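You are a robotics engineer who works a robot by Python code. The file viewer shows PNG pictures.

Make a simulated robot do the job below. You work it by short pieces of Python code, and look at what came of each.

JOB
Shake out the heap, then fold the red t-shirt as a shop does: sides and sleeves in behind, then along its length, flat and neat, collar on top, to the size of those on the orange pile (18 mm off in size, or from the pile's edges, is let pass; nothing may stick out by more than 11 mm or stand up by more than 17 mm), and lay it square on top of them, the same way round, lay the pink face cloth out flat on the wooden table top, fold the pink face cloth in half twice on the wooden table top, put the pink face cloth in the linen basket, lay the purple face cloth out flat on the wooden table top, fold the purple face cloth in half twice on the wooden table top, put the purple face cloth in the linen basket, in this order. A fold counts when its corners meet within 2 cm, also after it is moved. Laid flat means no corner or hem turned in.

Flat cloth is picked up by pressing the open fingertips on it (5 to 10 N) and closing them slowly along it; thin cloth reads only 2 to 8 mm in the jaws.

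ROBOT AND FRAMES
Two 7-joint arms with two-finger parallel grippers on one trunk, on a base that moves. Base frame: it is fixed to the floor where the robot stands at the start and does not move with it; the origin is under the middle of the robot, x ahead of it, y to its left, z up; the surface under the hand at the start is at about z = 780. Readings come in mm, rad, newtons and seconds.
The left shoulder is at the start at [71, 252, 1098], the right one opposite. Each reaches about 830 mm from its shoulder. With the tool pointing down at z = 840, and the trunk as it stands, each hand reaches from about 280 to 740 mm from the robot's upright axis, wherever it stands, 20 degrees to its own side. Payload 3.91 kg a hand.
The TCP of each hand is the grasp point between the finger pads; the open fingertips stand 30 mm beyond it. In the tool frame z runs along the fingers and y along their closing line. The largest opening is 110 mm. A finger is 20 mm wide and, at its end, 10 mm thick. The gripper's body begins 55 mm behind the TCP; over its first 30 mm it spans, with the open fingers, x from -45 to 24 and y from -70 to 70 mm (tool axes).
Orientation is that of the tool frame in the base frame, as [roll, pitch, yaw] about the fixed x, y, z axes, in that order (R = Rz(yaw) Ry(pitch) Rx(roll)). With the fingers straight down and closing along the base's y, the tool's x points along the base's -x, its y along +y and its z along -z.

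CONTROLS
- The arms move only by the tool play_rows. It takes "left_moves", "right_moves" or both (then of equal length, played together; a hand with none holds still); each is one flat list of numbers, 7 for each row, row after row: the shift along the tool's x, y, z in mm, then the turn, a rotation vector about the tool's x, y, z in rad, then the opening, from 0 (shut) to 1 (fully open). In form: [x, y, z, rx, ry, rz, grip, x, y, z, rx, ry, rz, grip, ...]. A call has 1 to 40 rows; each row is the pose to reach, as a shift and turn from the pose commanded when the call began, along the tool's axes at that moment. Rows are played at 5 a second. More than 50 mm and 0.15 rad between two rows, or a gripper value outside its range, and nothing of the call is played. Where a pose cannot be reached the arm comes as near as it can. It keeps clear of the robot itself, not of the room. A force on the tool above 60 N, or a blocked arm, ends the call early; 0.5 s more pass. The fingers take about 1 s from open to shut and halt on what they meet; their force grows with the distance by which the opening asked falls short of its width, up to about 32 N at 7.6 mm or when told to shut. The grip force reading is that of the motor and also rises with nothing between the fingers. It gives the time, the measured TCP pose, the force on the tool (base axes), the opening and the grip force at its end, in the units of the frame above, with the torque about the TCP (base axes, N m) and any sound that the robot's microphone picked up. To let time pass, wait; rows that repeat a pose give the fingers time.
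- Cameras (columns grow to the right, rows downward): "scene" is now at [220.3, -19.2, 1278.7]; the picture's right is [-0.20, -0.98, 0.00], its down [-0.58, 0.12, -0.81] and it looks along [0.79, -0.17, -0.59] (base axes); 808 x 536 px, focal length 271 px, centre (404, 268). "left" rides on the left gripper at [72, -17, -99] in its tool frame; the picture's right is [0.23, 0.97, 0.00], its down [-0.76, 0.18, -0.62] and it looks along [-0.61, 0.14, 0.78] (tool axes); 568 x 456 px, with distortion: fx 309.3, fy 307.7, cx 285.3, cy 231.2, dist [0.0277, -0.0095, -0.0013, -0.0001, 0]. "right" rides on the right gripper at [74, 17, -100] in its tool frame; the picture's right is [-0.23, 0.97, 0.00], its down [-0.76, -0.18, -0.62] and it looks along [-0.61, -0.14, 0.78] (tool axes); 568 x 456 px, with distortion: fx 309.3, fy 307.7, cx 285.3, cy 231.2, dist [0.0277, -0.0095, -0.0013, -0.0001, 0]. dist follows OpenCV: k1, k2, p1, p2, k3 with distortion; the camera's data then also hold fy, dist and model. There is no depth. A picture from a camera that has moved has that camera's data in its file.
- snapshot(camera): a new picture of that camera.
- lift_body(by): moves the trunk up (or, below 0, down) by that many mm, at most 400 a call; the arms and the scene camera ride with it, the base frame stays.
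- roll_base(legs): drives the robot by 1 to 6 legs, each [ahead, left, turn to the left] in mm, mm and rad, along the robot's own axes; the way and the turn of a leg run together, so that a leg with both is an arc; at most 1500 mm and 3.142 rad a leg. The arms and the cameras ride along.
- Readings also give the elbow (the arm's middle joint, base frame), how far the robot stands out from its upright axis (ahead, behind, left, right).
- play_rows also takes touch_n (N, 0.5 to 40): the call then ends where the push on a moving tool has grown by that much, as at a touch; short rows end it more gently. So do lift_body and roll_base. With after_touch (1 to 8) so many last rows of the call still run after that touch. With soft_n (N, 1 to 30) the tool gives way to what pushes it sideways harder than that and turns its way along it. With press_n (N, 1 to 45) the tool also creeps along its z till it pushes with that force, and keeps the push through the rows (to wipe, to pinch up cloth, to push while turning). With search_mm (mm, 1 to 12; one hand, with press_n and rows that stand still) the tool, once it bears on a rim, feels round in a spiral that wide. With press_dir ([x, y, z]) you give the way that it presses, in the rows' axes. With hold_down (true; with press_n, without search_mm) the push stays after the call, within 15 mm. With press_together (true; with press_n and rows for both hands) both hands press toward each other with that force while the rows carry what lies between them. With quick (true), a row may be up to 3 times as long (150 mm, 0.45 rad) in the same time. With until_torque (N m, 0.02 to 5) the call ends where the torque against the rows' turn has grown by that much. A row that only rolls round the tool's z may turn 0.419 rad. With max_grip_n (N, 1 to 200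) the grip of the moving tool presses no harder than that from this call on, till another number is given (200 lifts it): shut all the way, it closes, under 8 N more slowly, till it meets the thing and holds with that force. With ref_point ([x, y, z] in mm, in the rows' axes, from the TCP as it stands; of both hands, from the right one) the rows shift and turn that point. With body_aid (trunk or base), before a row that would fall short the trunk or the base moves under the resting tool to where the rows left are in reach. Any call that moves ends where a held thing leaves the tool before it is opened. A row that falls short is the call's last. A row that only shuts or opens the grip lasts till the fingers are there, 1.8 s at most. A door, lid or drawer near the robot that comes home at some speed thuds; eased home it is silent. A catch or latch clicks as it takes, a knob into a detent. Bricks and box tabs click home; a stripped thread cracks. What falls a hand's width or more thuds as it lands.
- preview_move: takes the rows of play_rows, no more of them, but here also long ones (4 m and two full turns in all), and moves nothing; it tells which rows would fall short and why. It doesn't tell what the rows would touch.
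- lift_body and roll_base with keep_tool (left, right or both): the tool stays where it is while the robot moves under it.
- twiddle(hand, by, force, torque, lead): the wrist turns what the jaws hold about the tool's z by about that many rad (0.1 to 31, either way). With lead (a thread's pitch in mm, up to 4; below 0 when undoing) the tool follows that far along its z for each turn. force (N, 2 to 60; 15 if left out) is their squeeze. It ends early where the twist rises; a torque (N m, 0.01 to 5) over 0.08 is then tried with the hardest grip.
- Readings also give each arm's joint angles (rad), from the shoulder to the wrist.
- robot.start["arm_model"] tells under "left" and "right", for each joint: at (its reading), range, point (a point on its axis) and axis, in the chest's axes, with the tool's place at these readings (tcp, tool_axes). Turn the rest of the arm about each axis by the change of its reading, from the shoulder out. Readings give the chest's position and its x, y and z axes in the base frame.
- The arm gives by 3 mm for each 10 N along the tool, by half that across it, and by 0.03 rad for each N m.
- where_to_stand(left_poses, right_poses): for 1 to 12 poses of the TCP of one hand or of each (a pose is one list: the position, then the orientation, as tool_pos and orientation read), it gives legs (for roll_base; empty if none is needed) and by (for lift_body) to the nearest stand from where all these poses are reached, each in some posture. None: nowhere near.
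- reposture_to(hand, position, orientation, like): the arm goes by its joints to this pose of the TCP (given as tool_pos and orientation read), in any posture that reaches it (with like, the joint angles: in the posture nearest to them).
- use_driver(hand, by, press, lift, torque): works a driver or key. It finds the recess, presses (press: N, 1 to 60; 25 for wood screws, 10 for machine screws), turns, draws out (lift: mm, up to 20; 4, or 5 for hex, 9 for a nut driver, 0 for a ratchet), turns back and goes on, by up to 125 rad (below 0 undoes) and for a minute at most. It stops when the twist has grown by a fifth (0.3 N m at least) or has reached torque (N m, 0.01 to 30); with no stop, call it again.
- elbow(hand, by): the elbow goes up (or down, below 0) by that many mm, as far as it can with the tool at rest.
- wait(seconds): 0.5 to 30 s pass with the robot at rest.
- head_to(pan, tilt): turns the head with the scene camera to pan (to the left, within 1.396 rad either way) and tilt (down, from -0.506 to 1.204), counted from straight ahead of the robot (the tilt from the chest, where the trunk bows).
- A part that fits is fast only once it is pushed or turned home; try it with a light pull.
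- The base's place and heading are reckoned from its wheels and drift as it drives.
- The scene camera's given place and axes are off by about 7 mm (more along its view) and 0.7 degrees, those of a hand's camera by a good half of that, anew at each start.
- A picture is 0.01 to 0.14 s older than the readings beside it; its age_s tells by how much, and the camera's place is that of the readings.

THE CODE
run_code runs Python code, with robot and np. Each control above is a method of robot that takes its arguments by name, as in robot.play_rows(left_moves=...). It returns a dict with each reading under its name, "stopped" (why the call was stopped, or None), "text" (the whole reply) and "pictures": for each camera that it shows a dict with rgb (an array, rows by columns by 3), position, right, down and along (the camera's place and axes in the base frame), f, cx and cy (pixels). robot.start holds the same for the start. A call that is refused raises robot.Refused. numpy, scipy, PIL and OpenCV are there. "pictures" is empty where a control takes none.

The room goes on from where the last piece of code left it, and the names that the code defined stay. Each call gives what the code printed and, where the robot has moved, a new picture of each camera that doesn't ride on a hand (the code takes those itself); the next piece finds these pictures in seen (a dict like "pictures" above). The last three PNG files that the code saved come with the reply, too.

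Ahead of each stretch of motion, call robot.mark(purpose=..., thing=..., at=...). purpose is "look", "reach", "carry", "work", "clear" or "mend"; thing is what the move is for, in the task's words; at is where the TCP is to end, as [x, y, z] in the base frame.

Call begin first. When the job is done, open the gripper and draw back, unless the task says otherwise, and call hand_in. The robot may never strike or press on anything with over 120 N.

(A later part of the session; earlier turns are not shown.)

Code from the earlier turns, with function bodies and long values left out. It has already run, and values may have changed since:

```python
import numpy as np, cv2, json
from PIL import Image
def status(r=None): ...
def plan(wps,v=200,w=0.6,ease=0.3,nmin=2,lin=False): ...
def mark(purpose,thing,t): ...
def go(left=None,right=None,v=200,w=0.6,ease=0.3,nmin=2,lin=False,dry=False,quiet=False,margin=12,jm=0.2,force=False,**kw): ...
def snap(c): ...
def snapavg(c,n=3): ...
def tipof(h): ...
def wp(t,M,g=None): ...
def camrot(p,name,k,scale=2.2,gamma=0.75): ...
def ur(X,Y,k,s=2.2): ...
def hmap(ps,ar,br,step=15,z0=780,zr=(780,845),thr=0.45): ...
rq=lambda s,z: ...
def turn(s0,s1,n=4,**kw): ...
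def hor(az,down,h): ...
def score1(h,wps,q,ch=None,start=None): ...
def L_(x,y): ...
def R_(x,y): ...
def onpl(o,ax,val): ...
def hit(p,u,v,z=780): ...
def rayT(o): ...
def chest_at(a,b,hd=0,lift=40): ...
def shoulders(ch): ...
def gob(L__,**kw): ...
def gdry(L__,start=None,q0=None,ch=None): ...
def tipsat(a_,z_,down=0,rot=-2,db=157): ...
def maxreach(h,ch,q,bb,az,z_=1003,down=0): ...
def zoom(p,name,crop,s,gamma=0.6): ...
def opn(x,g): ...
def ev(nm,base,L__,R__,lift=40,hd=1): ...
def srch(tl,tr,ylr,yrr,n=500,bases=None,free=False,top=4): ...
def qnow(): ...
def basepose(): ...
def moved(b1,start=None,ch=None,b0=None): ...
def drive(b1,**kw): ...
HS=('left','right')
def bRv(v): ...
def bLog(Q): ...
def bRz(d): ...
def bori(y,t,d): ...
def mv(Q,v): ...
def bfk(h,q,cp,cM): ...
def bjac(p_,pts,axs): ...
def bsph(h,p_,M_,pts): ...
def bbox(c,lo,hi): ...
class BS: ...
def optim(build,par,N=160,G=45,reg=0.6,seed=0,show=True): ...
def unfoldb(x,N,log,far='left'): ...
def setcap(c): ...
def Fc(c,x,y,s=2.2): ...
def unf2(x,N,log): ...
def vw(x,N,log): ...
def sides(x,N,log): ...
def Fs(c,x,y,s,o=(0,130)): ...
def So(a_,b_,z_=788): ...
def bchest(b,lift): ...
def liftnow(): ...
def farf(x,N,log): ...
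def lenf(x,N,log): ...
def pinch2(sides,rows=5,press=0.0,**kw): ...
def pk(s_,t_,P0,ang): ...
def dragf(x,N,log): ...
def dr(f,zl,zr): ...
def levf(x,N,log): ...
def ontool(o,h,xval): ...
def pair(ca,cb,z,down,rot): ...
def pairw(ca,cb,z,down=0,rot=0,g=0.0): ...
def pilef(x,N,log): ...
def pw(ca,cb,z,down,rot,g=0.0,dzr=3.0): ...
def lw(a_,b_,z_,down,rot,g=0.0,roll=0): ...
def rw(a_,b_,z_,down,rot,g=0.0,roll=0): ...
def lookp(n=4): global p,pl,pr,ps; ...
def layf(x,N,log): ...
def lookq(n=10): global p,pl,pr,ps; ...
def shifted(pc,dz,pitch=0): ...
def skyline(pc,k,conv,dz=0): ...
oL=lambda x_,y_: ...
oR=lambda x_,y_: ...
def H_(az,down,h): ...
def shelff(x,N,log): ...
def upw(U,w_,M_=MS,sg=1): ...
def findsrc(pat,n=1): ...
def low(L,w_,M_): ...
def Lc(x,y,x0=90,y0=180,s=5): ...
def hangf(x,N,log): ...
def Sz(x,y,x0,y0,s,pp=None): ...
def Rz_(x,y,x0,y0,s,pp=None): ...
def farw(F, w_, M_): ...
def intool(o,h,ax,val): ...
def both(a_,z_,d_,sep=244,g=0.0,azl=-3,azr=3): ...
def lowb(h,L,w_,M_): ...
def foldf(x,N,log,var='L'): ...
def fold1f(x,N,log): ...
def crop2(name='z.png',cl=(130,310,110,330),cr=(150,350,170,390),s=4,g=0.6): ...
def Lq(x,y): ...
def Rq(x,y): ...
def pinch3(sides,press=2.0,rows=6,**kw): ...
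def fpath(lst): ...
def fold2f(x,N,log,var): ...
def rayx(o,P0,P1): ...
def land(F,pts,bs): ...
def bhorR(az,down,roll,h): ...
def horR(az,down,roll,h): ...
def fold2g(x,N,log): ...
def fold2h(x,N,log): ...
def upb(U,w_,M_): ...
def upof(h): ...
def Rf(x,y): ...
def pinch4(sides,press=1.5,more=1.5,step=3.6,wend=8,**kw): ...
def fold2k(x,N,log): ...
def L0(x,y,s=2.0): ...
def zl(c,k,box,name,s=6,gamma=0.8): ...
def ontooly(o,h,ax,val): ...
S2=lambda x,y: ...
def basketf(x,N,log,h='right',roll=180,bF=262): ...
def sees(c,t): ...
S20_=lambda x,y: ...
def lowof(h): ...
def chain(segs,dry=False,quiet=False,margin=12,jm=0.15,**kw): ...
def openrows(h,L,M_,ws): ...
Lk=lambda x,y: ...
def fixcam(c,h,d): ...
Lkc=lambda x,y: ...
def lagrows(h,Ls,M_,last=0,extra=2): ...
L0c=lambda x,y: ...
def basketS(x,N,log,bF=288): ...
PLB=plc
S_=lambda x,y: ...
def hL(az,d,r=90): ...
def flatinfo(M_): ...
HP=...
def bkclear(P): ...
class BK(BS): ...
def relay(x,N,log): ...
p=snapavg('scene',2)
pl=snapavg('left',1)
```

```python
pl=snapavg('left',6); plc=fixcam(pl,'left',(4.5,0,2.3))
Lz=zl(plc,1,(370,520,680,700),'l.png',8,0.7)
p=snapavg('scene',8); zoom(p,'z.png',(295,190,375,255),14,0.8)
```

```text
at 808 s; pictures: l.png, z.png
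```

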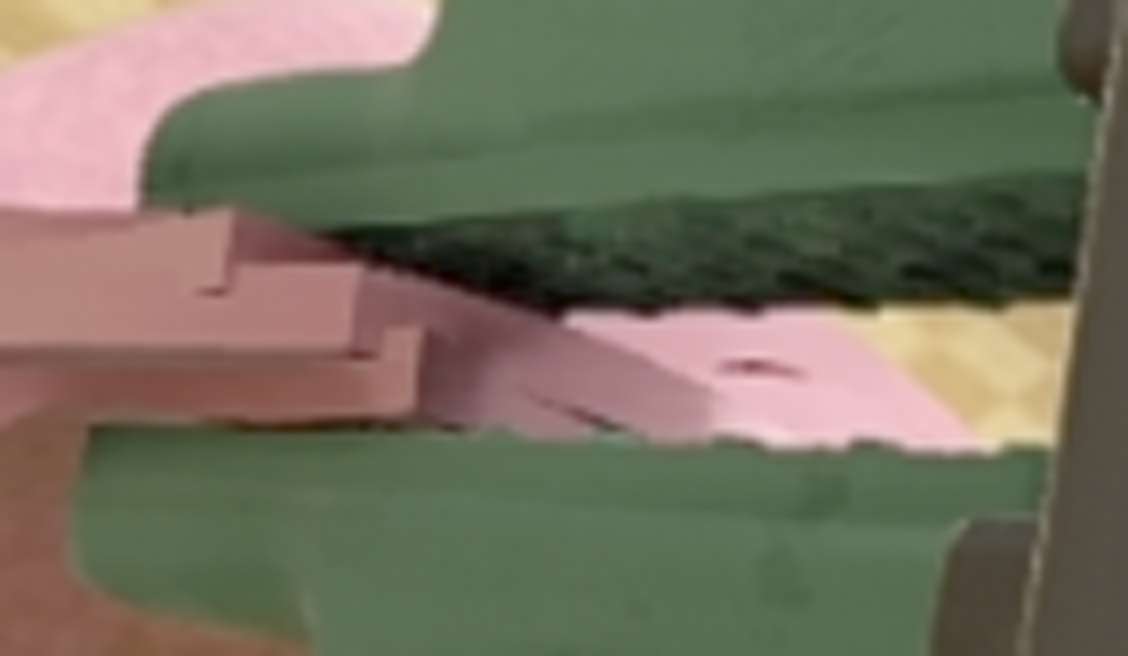

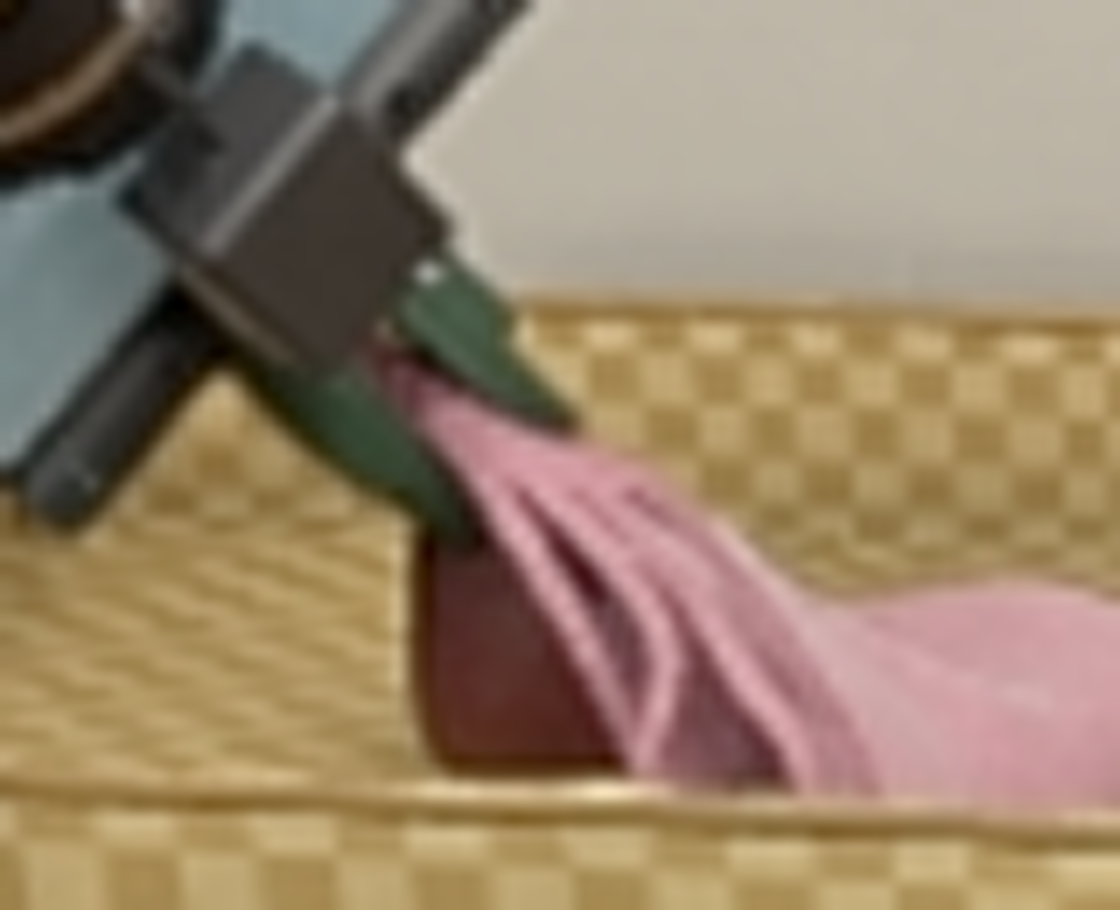

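```python
print('tips',ontool(Lz(137,205),'left',10),ontool(Lz(90,427),'left',10))
print('top near hem at pad edge',ontool(Lz(330,232),'left',10),'far side',ontool(Lz(560,318),'left',-10))
print('bottom near hem at pad edge',ontool(Lz(470,428),'left',10))
for nm,q_ in (('top',(230,250)),('mid',(358,305)),('bot',(418,370))):
    print(nm,[ontool(Lz(*q_),'left',x_).tolist() for x_ in (12,16,20,24)])
```

```text
tips [10.   6.8 30.4] [10.  -7.2 30.5]
top near hem at pad edge [10.   4.2  8.2] far side [-10.    4.3  12.1]
bottom near hem at pad edge [10.  -6.4 -7.6]
top [[12.0, 2.9, 14.9], [16.0, 1.6, 8.2], [20.0, 0.3, 1.4], [24.0, -1.0, -5.4]]
mid [[12.0, -0.5, 1.2], [16.0, -1.6, -4.8], [20.0, -2.7, -10.8], [24.0, -3.8, -16.8]]
bot [[12.0, -3.9, -5.1], [16.0, -4.9, -10.8], [20.0, -5.8, -16.4], [24.0, -6.7, -22.0]]
at 808 s; pictures: none, as the robot has not moved
```

```python
zl(PLB,1,(370,520,680,700),'l0.png',8,0.7); zl(plc,1,(370,520,680,700),'l1.png',8,0.7)
Image.fromarray(np.vstack([np.array(Image.open('l0.png')),np.array(Image.open('l1.png'))])).save('l.png')
import os; os.remove('l0.png'); os.remove('l1.png')
```

```text
at 808 s; pictures: l.png
```

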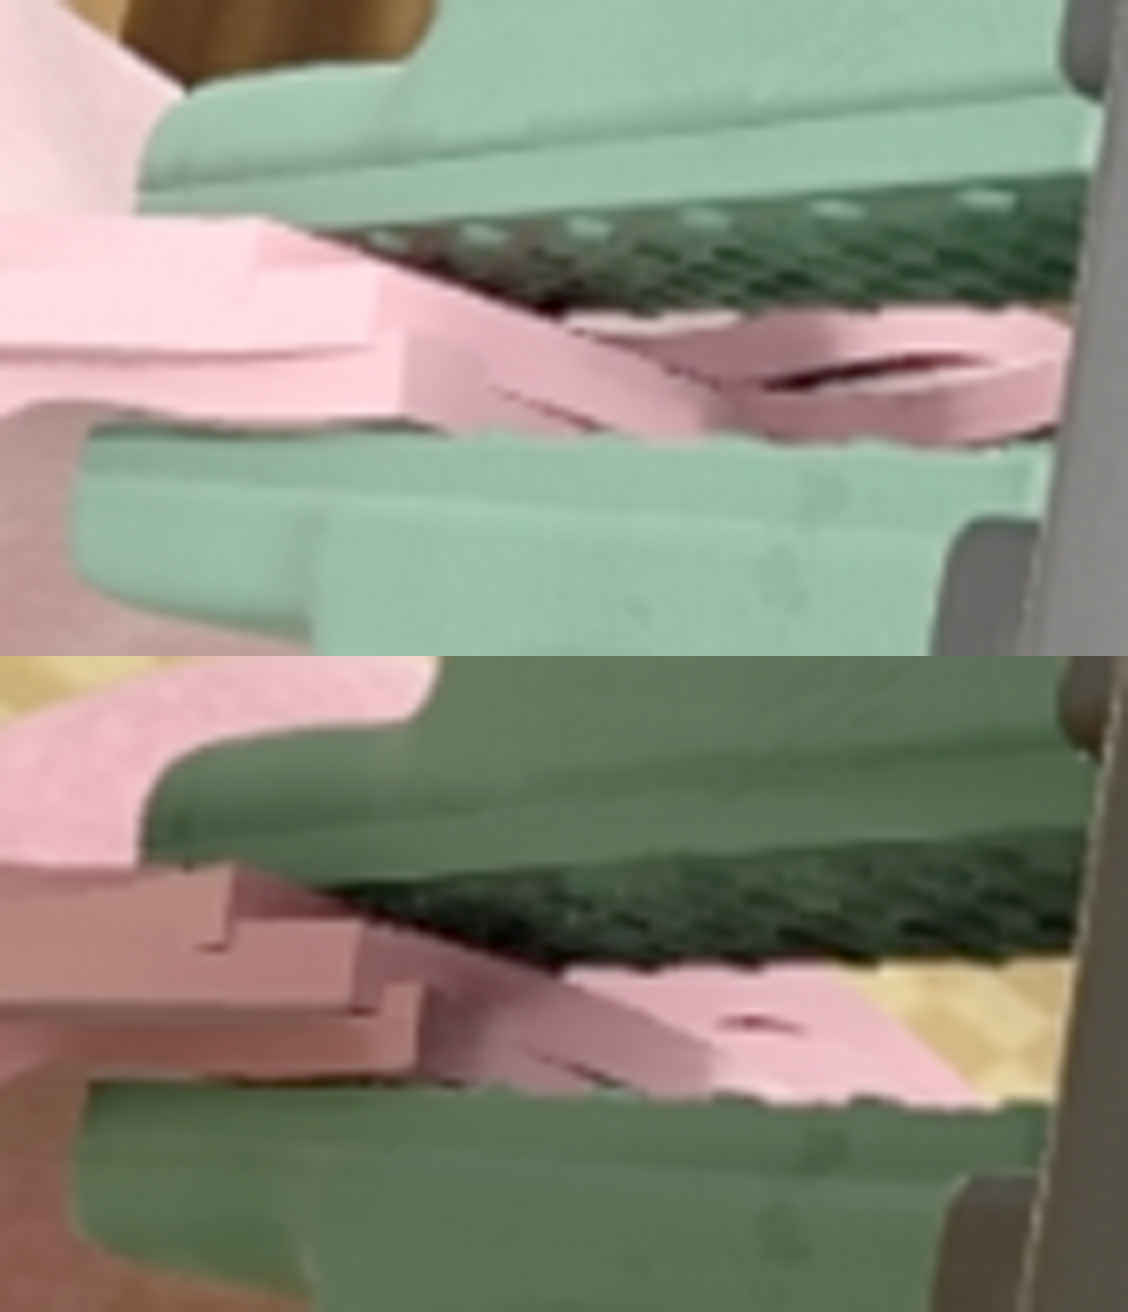

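```python
Lc_=lambda x,y:(plc,)+tuple(ur(x,y,1)); t_=tipof('left'); S_=lambda x,y: Sz(x,y,295,190,14)
for z_ in (1203,1210): X=onpl(Lc_(162,690),2,z_); print('bottom crease corner',X,np.linalg.norm(X-t_).round())
for z_ in (1215,1225,1235): X=onpl(Lc_(226,580),2,z_); print('top crease corner',X,np.linalg.norm(X-t_).round())
print('bottom hem on floor',onpl(Lc_(215,755),2,1197),'C2',onpl(Lc_(628,795),2,1198))
print('far corner',[onpl(Sz(790,520,260,160,6.5),2,z_) for z_ in (1208,1215,1222)], [onpl(Lc_(470,517),2,z_) for z_ in (1225,1232)])
print('rim',onpl(Lc_(700,1235),2,1248),onpl(Lc_(735,1190),2,1248))
for dip,z_ in ((43,1252),(38,1258),(35,1266),(30,1274)):
    M_=hL(-11,dip,8); P_=(np.array([812,432,z_])-30*M_[:,2])+HP@M_.T; print(dip,z_,bkclear(P_).min().round(1),P_[P_[:,2].argmin()].round())
```

```text
bottom crease corner [ 877.3  452.4 1203. ] 97.0
bottom crease corner [ 871.7  454.9 1210. ] 90.0
top crease corner [ 901.1  420.4 1215. ] 101.0
top crease corner [ 891.   426.4 1225. ] 88.0
top crease corner [ 880.9  432.3 1235. ] 75.0
bottom hem on floor [ 853.2  449.2 1197. ] C2 [ 769.1  349.4 1198. ]
far corner [array([ 893.3,  309. , 1208. ]), array([ 872.5,  303.8, 1215. ]), array([ 851.8,  298.7, 1222. ])] [array([ 887.7,  324.1, 1225. ]), array([ 880.8,  333.2, 1232. ])]
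rim [ 706.8  451.9 1248. ] [ 705.3  442.6 1248. ]
43 1252 12.7 [ 700.  440. 1257.]
38 1258 9.3 [ 700.  440. 1253.]
35 1266 11.7 [ 700.  439. 1255.]
30 1274 10.4 [ 701.  439. 1254.]
at 808 s; pictures: none, as the robot has not moved
```

```python
mark('mend','pink face cloth',(815,392,1315))
go(left=[wp((824,402,1297),hL(-3,38,48),0),wp((838,390,1298),hL(0,37,74),0)],v=60,w=0.6,ease=0.3,jm=0.12,margin=-25)
p=snapavg('scene',3); pl=snapavg('left',1); plc=fixcam(pl,'left',(4.5,0,2.3))
camrot(pl,'l.png',0,2.0,0.8); zoom(p,'z.png',(260,160,430,295),6.5,0.85)
```

```text
sim left ikerr 0.0 jm 0.35 j7 {'wall': (74, 'cam'), 'basket': (7, 'body')} q [ 1.77  0.21 -0.45  0.91  0.42 -1.41 -2.66] elb [ 424.  439. 1241.]
left joints allow a turn about the tool's z of: [0.524, -6.109]|stops so far: 6
t 810.2 stopped None
  left [ 814.8  390.4 1315.6] z [ 0.8 -0.  -0.6] y [ 0.16 -0.96  0.22] w 9.5 gf 29.9 F [ 0.2 -1.9 -0.4] elb [ 424.  440. 1241.] q [ 1.77  0.21 -0.45  0.91  0.43 -1.4  -2.66]
  right [ 631.5 -112.6  932.1] z [ 0.43  0.48 -0.76] y [-0.08  0.86  0.5 ] w 38.2 gf 0.0 F [0.6 0.2 0. ] elb [ 268. -313. 1015.] q [ 0.82  0.65 -0.49  1.62  1.1  -1.19  0.47]
at 810 s; pictures: scene, l.png, z.png
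```

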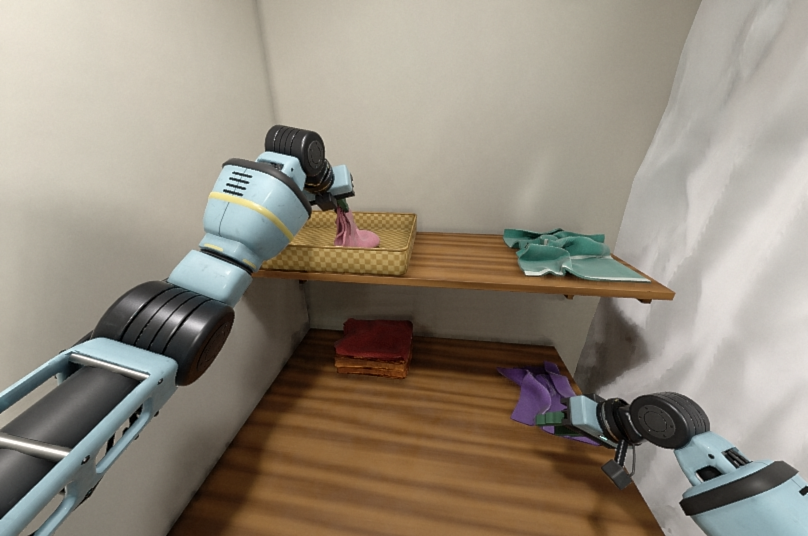

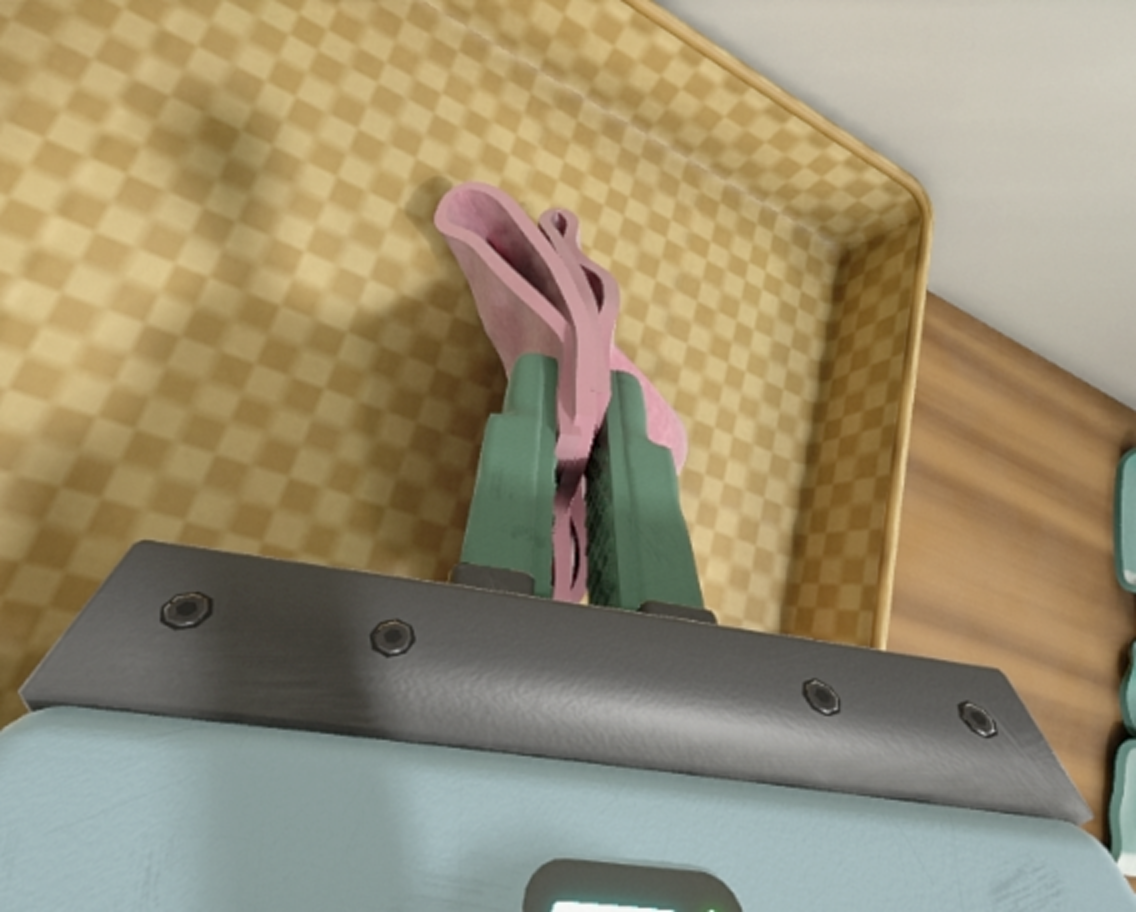

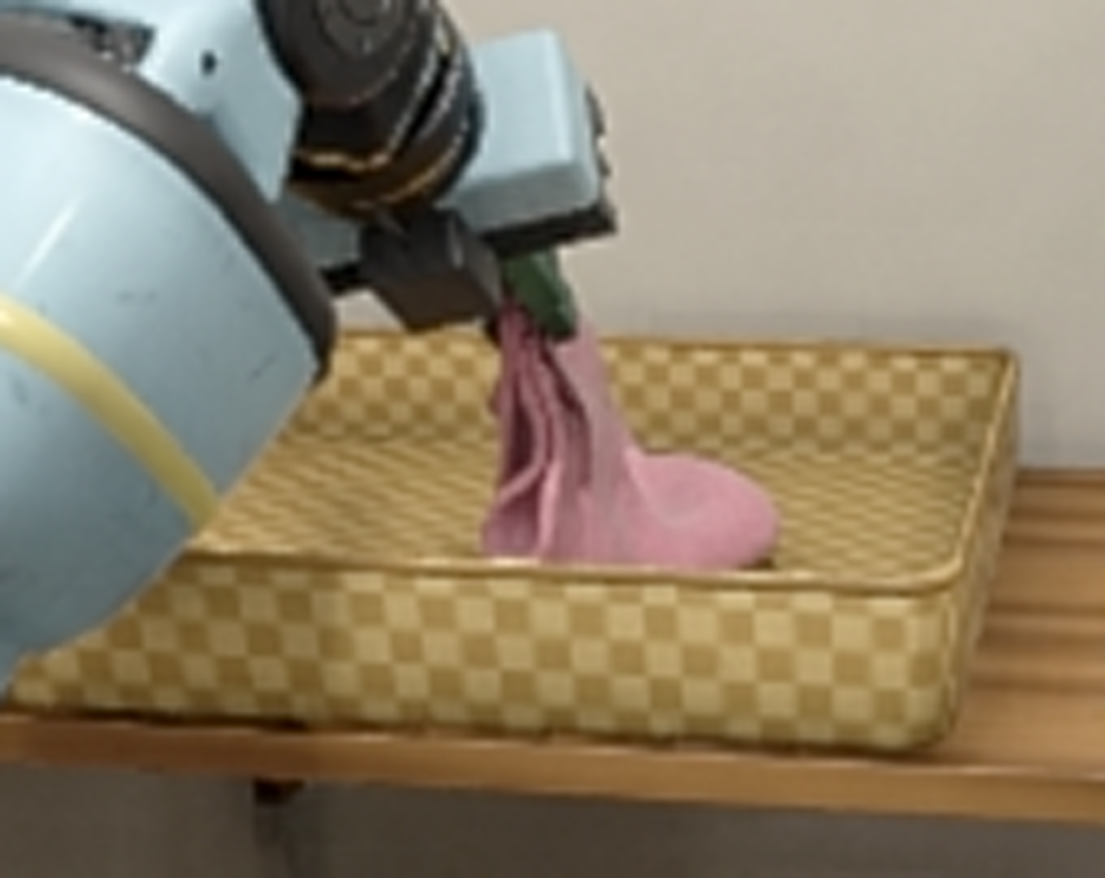

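```python
t_=tipof('left')
for nm,q_ in (('bottom',(462,195)),('top',(558,213))):
    print(nm,[(onpl(L0c(*q_),2,z_).round().tolist(),np.linalg.norm(onpl(L0c(*q_),2,z_)-t_).round()) for z_ in (1215,1230,1245)])
print('far',onpl(Sz(778,520,260,160,6.5),2,1215),onpl(L0c(686,450),2,1213))
mark('mend','pink face cloth',(813,399,1292))
go(left=[wp((837,399,1274),hL(-1,39,68),0)],v=45,w=0.6,ease=0.3,jm=0.12,margin=-25,quiet=True)
p=snapavg('scene',3); pl=snapavg('left',1); plc=fixcam(pl,'left',(4.5,0,2.3))
camrot(pl,'l.png',0,2.0,0.8); zoom(p,'z.png',(260,160,430,295),6.5,0.85)
```

```text
bottom [([934.0, 437.0, 1215.0], np.float64(135.0)), ([924.0, 436.0, 1230.0], np.float64(119.0)), ([913.0, 436.0, 1245.0], np.float64(103.0))]
top [([950.0, 399.0, 1215.0], np.float64(140.0)), ([938.0, 401.0, 1230.0], np.float64(121.0)), ([926.0, 403.0, 1245.0], np.float64(104.0))]
far [ 871.7  308.7 1215. ] [ 876.8  309.8 1213. ]
left joints allow a turn about the tool's z of: [0.524, -6.109]|stops so far: 6
at 812 s; pictures: scene, l.png, z.png
```

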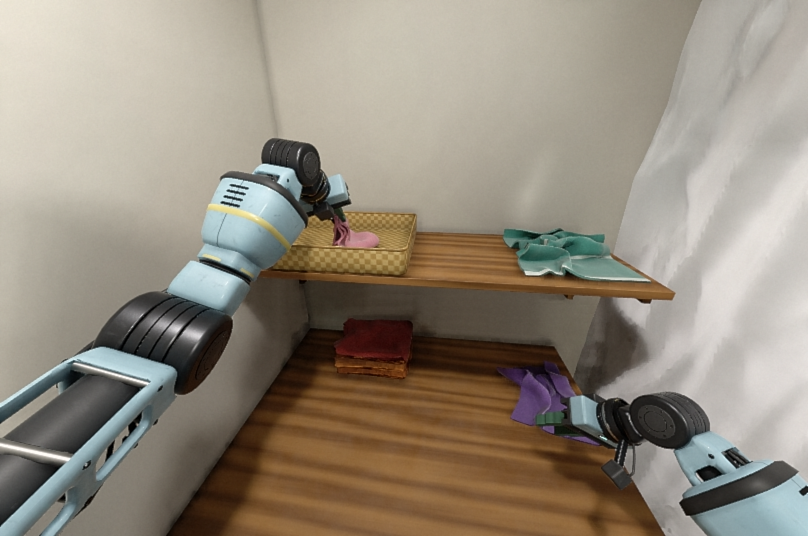

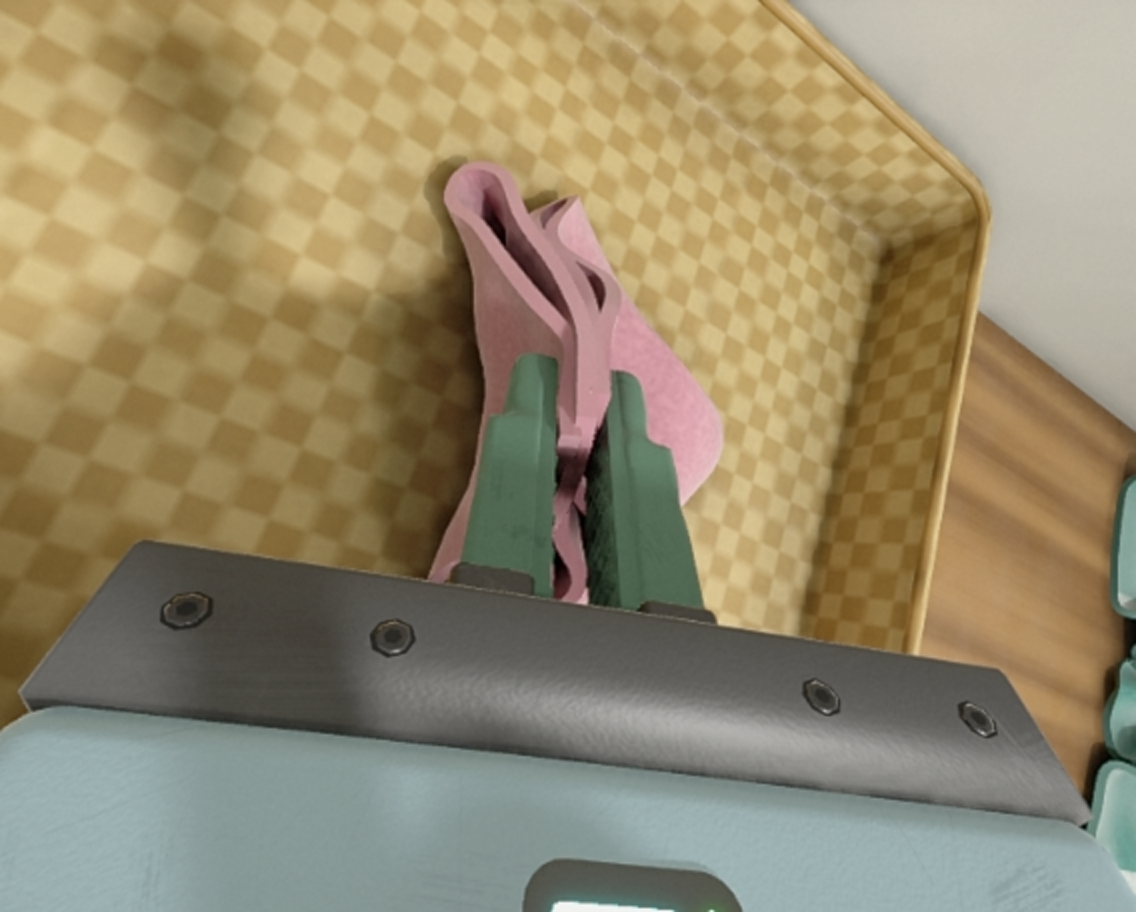

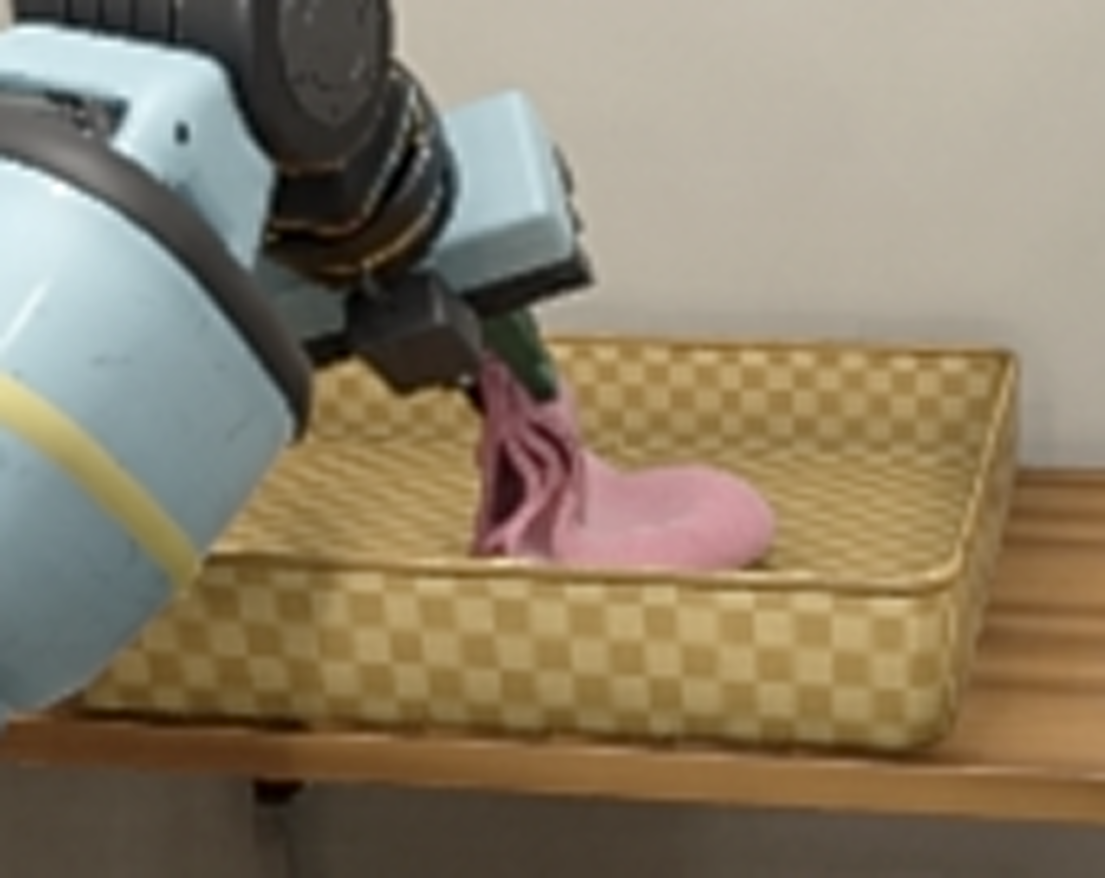

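```python
def rimclear(s,h='left'): return min(bkclear((p_+HP@M_.T)).min() for p_,M_,_ in s[h]).round(1)
w_=[wp((835,406,1259),hL(-3,40,59),0),wp((824,426,1256),hL(-8,40,35),0),wp((812,445,1256),hL(-11,40,10),0)]
s=go(left=w_,v=45,w=0.55,dry=True); print('rim',rimclear(s))
assert rimclear(s)>7
mark('mend','pink face cloth',(789,449,1275))
go(left=w_,v=45,w=0.55,ease=0.3,jm=0.12,margin=-30,quiet=True); status()
p=snapavg('scene',3); pl=snapavg('left',2); plc=fixcam(pl,'left',(4.5,0,2.3))
camrot(pl,'l.png',1,2.2,0.8); zoom(p,'z.png',(250,160,420,295),6.5,0.85)
```

```text
sim left ikerr 0.2 jm 0.44 j7 {'wall': (34, 'cam'), 'shelf': (65, 'body'), 'basket': (-13, 'body')} q [ 1.61  0.25 -0.13  1.05  0.43 -1.53 -1.9 ] elb [ 417.  462. 1192.]
11 rows: every row is in reach
rim 5.6
Traceback (most recent call last):
  File "code459", line 5, in <module>
    assert rimclear(s)>7
           ^^^^^^^^^^^^^
AssertionError
at 812 s; pictures: scene
```

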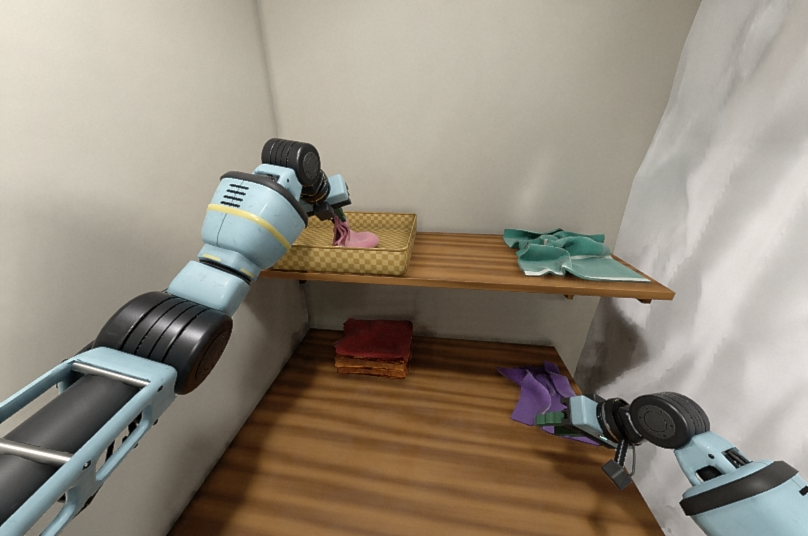

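```python
w_=[wp((835,406,1260),hL(-3,40,59),0),wp((824,426,1262),hL(-8,40,35),0),wp((811,445,1260),hL(-11,39,10),0)]
s=plan({'left':w_},45,0.55); print('rim',rimclear(s))
mark('mend','pink face cloth',(788,449,1279))
go(left=w_,v=45,w=0.55,ease=0.3,jm=0.12,margin=-30,quiet=True,touch_n=4); status()
p=snapavg('scene',3); pl=snapavg('left',2); plc=fixcam(pl,'left',(4.5,0,2.3))
camrot(pl,'l.png',1,2.2,0.8); zoom(p,'z.png',(250,160,420,295),6.5,0.85)
```

```text
rim 10.4
left joints allow a turn about the tool's z of: [1.222, -5.585]|stops so far: 6
t 815.2 stopped None
  left [ 788.9  449.5 1277.9] z [ 0.76 -0.14 -0.63] y [ 0.57 -0.29  0.76] w 9.5 gf 30.2 F [ 0.5 -2.1 -0.4] elb [ 417.  460. 1188.] q [ 1.6   0.24 -0.11  1.07  0.42 -1.53 -1.9 ]
  right [ 631.5 -112.8  932.1] z [ 0.43  0.48 -0.76] y [-0.08  0.86  0.5 ] w 38.2 gf 0.1 F [0.6 0.1 0. ] elb [ 268. -314. 1015.] q [ 0.82  0.66 -0.49  1.63  1.1  -1.19  0.47]
at 815 s; pictures: scene, l.png, z.png
```

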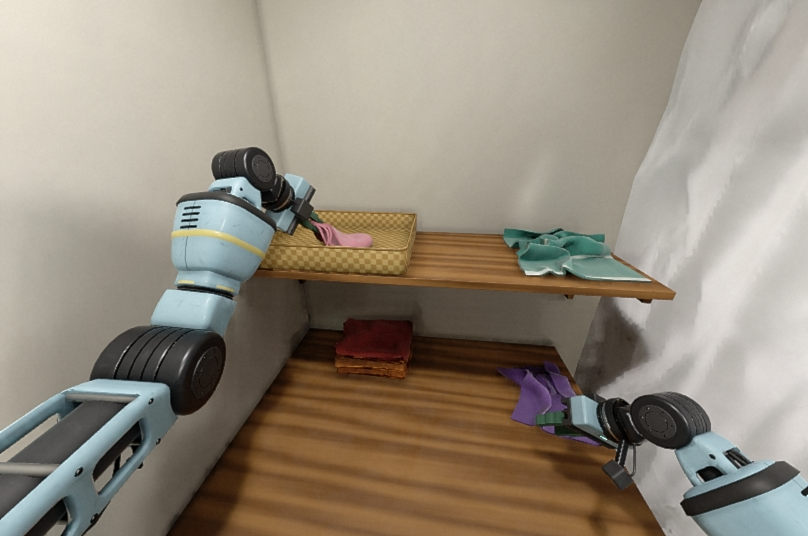

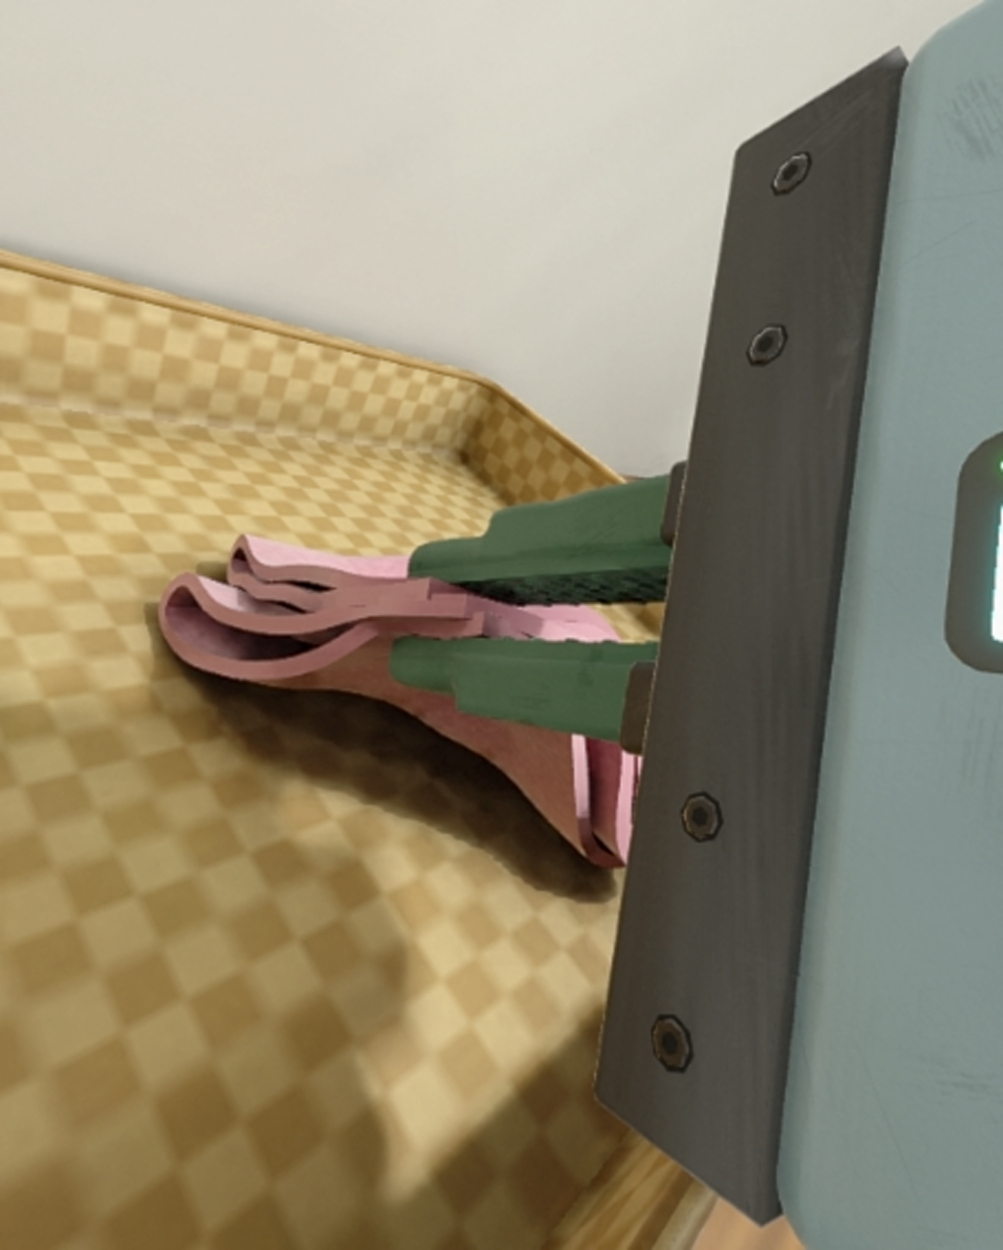

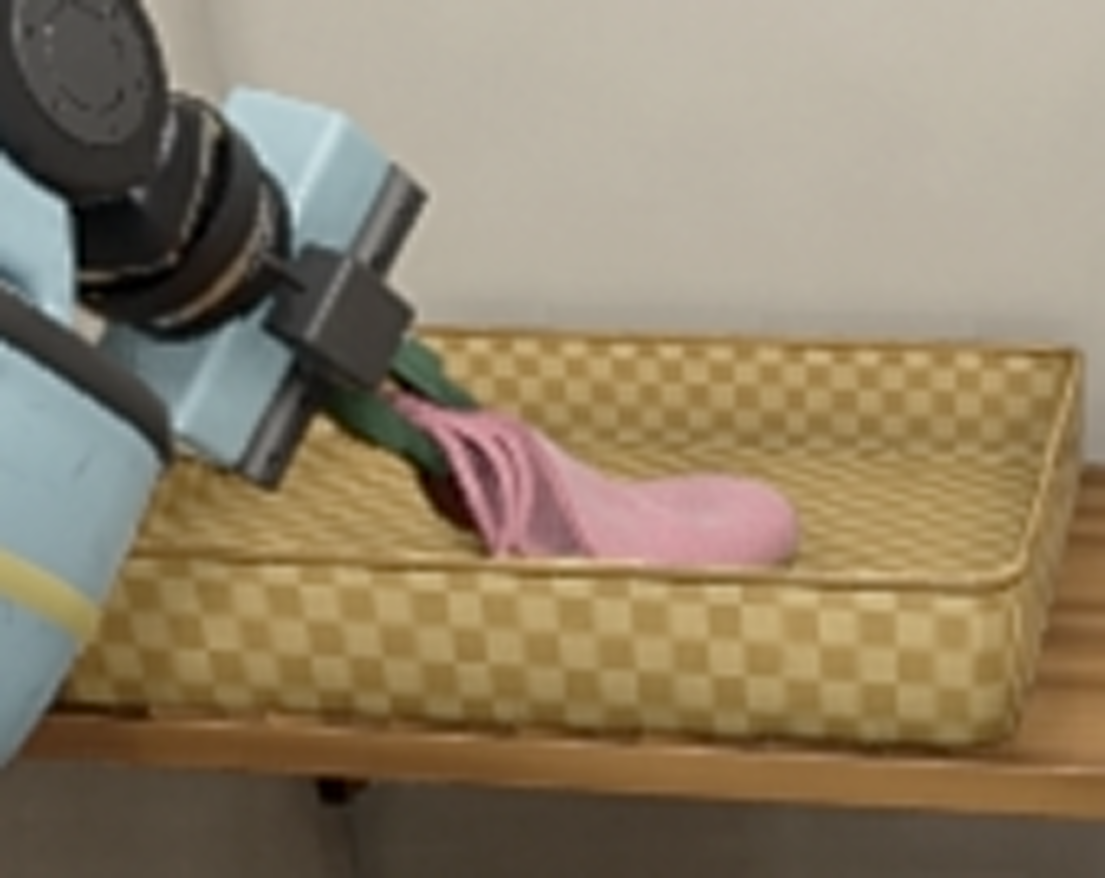

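```python
t_=tipof('left')
for z_ in (1203,1210): X=onpl(Lc_(163,610),2,z_); print('bottom crease corner',X,np.linalg.norm(X-t_).round())
for z_ in (1212,1220,1228): X=onpl(Lc_(230,560),2,z_); print('top crease corner',X,np.linalg.norm(X-t_).round())
print('C2',onpl(Lc_(608,866),2,1198),'far',onpl(Sz(798,525,250,160,6.5),2,1215))
print('floor check: wall foot',onpl(Lc_(465,458),2,1196),onpl(Lc_(0,405),2,1196),'front wall foot',onpl(Lc_(560,1060),2,1196))
```

```text
bottom crease corner [ 887.2  472.  1203. ] 99.0
bottom crease corner [ 878.7  475.9 1210. ] 90.0
top crease corner [ 899.7  449.1 1212. ] 101.0
top crease corner [ 888.5  455.3 1220. ] 88.0
top crease corner [ 877.4  461.6 1228. ] 76.0
C2 [ 761.4  384.8 1198. ] far [ 860.5  323.7 1215. ]
floor check: wall foot [1036.1  232.  1196. ] [1023.7  485.1 1196. ] front wall foot [ 731.1  436.7 1196. ]
at 815 s; pictures: none, as the robot has not moved
```

```python
p=snapavg('scene',10); zoom(p,'z.png',(300,205,380,255),14,0.8)
pl=snapavg('left',4); plc=fixcam(pl,'left',(4.5,0,2.3)); Lz=zl(plc,1,(130,500,680,920),'l.png',4.5,0.6)
```

```text
at 815 s; pictures: z.png, l.png
```

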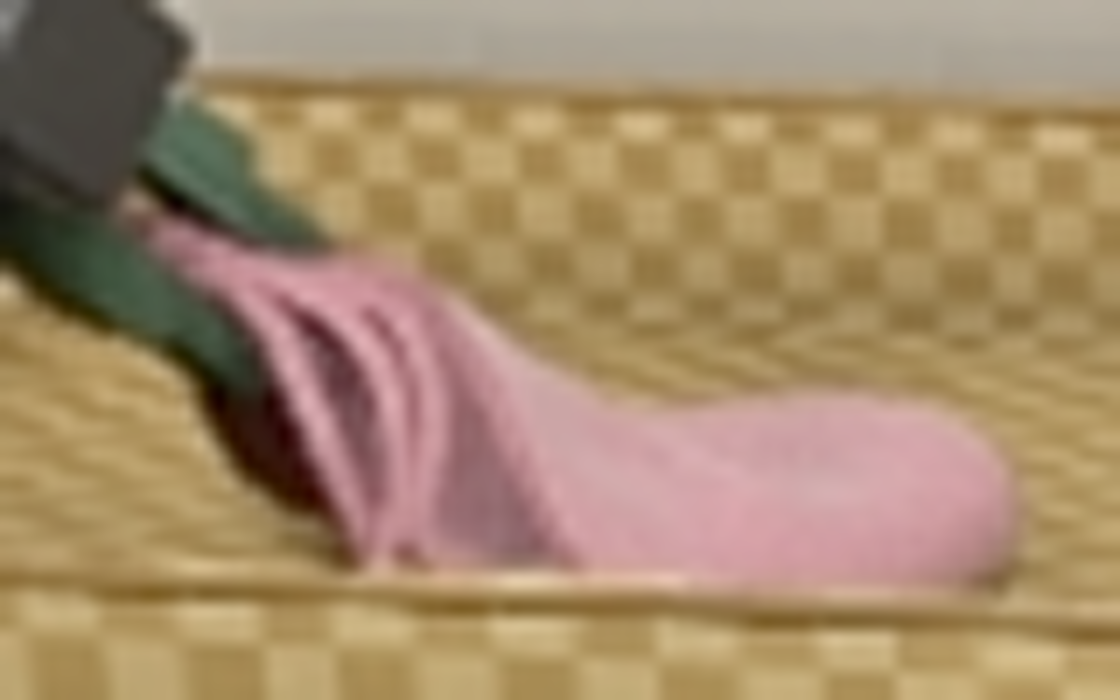

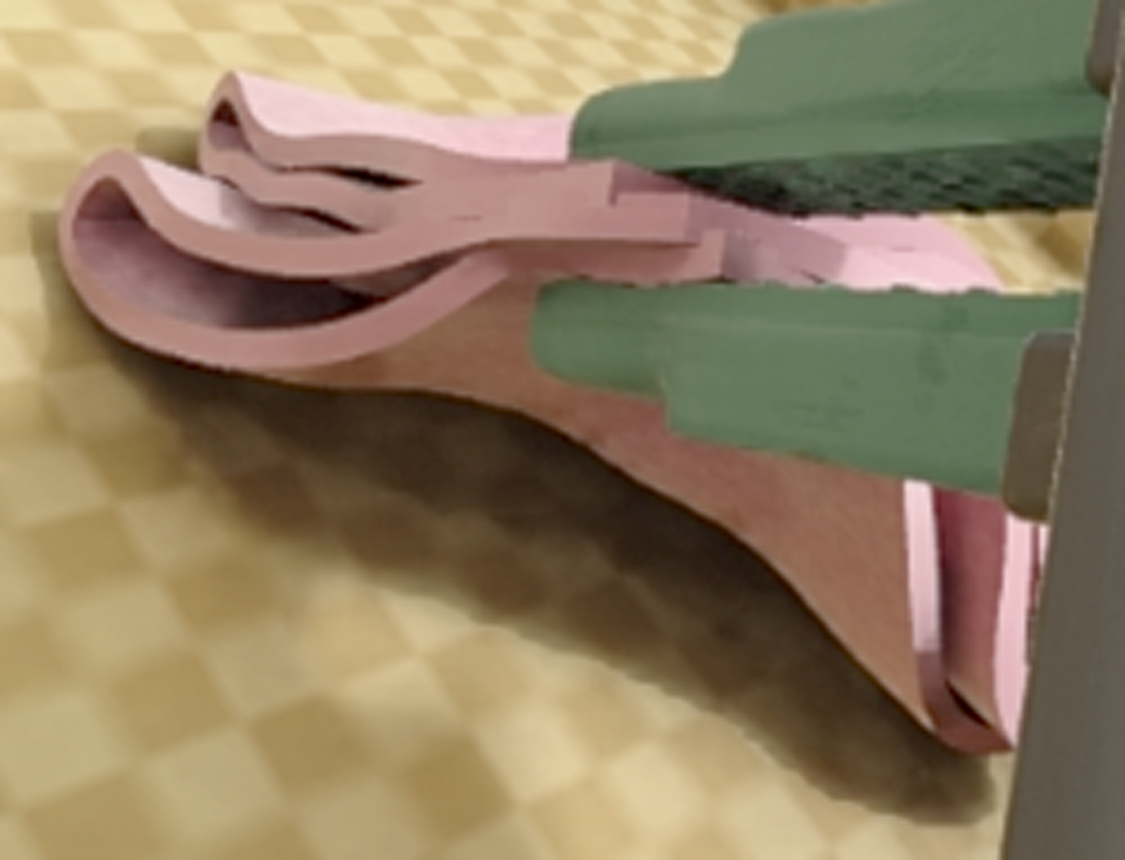

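```python
def handpts(h): 
    sg=-1 if h=='left' else 1
    return np.r_[HP,[[x_,sg*17+y_,z_] for x_ in (60,96) for y_ in (-20,20) for z_ in (-90,-125)],[[50,sg*10,-150],[0,0,-140]],[[x_,y_,z_] for x_ in (-10,10) for y_ in (-40,40) for z_ in (-45,-20)]]
HPS={h:handpts(h) for h in HS}
class BH(BK):
    def step(s,score=True,it=2):
        BK.step(s,score,it)
        if not score: return
        P={h:s.p[h][:,None]+HPS[h]@s.M[h].transpose(0,2,1) for h in HS}
        s.terms[-1]['hands']=np.linalg.norm(P['left'][:,:,None]-P['right'][:,None],axis=-1).min((1,2))-12
def hand2(x,N,log,camup=True):
    s=BH(N,log=log); o=np.zeros(N); s.j4=0.05
    def q(): 
        if log: print('    q',s.q['left'][0].round(2),s.q['right'][0].round(2))
    def Lw(t,az,d,r): return (t if isinstance(t,np.ndarray) else tuple(o+v for v in t),bhorR(o+az,o+d,o+r,'left'))
    s.move(left=Lw((822,390,1340),0,32,60),n=3,score=False); s.move(left=Lw((740,360,1412),0,27,90),n=3,score=False)
    P=np.c_[x['a'],x['b'],x['z']]; ps=x['psi']; ML_=bhorR(ps,x['dL'],o+90,'left'); X_,Z_=ML_[:,:,0],ML_[:,:,2]
    s.move(left=Lw((590,(360+x['b'])/2,1405),ps/2,27,90),n=3,score=False)
    MR_=bhorR(ps+180,90-x['tR'],o+(90 if camup else -90),'left'); PR_=P+22*Z_-10*X_
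    Mmid=bRv(0.5*bLog(MR_@s.M['right'].transpose(0,2,1)))@s.M['right']
    s.move(left=(P,ML_),right=(np.c_[x['ra'],x['rb'],(x['z']+910)/2+30],Mmid),n=5)
    s.swv(x['sl'],x['sr'],n=2)
    s.move(right=(PR_-70*MR_[:,:,2],MR_),n=5); s.move(right=(PR_,MR_),n=2); q()
    s.move(left=(P-55*Z_,ML_),n=2); s.move(left=Lw(P-60*Z_-18*X_,ps,x['dL'],0),n=4); s.move(left=Lw(P-55*Z_-35*X_,ps,x['dL'],-90),n=4); s.move(left=Lw(P-35*X_,ps,x['dL'],-90),n=2); q()
    s.move(right=(PR_-60*MR_[:,:,2],MR_),n=2)
    s.pen=np.maximum(0,x['a']+105*np.cos(np.radians(ps))-670)
    return s
par=dict(a=(520,420,600),b=(180,50,320),z=(1150,980,1380),psi=(-35,-80,10),dL=(30,18,45),tR=(30,5,65),sl=(0,-0.8,0.8),sr=(0,-1,1.5),ra=(560,450,630),rb=(-80,-160,30))
for cu in (True,False):
    print('camera up',cu); xh=optim(lambda x,N,log:hand2(x,N,log,cu),par,N=110,G=32,reg=0.6)
```

```text
camera up True
score -10.7 min 1.7 {'a': 553.0, 'b': 50.0, 'z': 980.0, 'psi': -48.0, 'dL': 30.0, 'tR': 22.0, 'sl': 0.68, 'sr': 1.04, 'ra': 591.0, 'rb': -75.0}
  move {'ljm': 1, 'rjm': 18} Lelb [289. 438. 964.] Relb [ 323. -290. 1048.] tips [553.  50. 980.] [591. -75. 975.]
  swivel {'ljm': 42, 'lwall': 39} Lelb [ 348.  486. 1039.] Relb [ 332. -350. 1156.] tips [553.  50. 980.] [591. -75. 975.]
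  move {'lwall': 39, 'rjm': 30} Lelb [ 348.  486. 1039.] Relb [ 406. -243. 1181.] tips [553.  50. 980.] [ 580.   20. 1025.]
  move {'lwall': 39, 'rjm': 42, 'arm': 20, 'hands': 18} Lelb [ 348.  486. 1039.] Relb [ 400. -240. 1148.] tips [553.  50. 980.] [562.  40. 960.]
    q [ 1.15  0.4  -1.27  1.96  0.38 -0.92 -2.43] [ 1.53  0.45 -1.3   1.37  1.67 -1.59  1.74]
  move {'lwall': 2} Lelb [ 337.  522. 1049.] Relb [ 400. -240. 1148.] tips [ 521.   85. 1008.] [562.  40. 960.]
  move {'lwall': 11} Lelb [245. 458. 941.] Relb [ 400. -240. 1148.] tips [512.  95. 994.] [562.  40. 960.]
  move {'ljm': 11} Lelb [140. 307. 907.] Relb [ 400. -240. 1148.] tips [509.  98. 977.] [562.  40. 960.]
  move {'ljm': 2} Lelb [156. 292. 914.] Relb [ 400. -240. 1148.] tips [541.  63. 950.] [562.  40. 960.]
    q [ 0.36 -0.24 -0.4   1.98  0.28 -1.22 -0.47] [ 1.53  0.45 -1.3   1.37  1.67 -1.59  1.74]
  move {'ljm': 2, 'rjm': 34} Lelb [156. 292. 914.] Relb [ 405. -243. 1177.] tips [541.  63. 950.] [ 577.   23. 1016.]
camera up False
score -9.5 min 2.2 {'a': 564.0, 'b': 50.0, 'z': 980.0, 'psi': -47.0, 'dL': 29.0, 'tR': 17.0, 'sl': 0.73, 'sr': 0.87, 'ra': 570.0, 'rb': -80.0}
  move {'ljm': 2} Lelb [291. 436. 965.] Relb [ 301. -331. 1065.] tips [564.  50. 980.] [570. -80. 975.]
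  swivel {'lwall': 39, 'rwall': 30} Lelb [ 353.  486. 1045.] Relb [ 307. -371. 1151.] tips [564.  50. 980.] [570. -80. 975.]
  move {'lwall': 39, 'rjm': 33} Lelb [ 353.  486. 1045.] Relb [ 411. -234. 1194.] tips [564.  50. 980.] [ 588.   25. 1028.]
  move {'lwall': 39, 'rjm': 44, 'hands': 44} Lelb [ 353.  486. 1045.] Relb [ 406. -232. 1160.] tips [564.  50. 980.] [574.  39. 961.]
    q [ 1.18  0.4  -1.3   1.93  0.36 -0.88 -2.39] [ 1.58  0.43 -1.36  1.36  1.62 -1.58 -1.4 ]
  move {'lwall': 1} Lelb [ 341.  523. 1055.] Relb [ 406. -232. 1160.] tips [ 531.   85. 1007.] [574.  39. 961.]
  move {'lwall': 10} Lelb [250. 462. 945.] Relb [ 406. -232. 1160.] tips [522.  95. 993.] [574.  39. 961.]
  move {'ljm': 15} Lelb [146. 313. 907.] Relb [ 406. -232. 1160.] tips [520.  98. 976.] [574.  39. 961.]
  move {'ljm': 5} Lelb [164. 297. 914.] Relb [ 406. -232. 1160.] tips [552.  62. 949.] [574.  39. 961.]
    q [ 0.38 -0.22 -0.41  1.94  0.28 -1.18 -0.44] [ 1.58  0.43 -1.36  1.36  1.62 -1.58 -1.4 ]
  move {'ljm': 5, 'rjm': 36} Lelb [164. 297. 914.] Relb [ 411. -234. 1189.] tips [552.  62. 949.] [ 586.   27. 1018.]
at 815 s; pictures: none, as the robot has not moved
```

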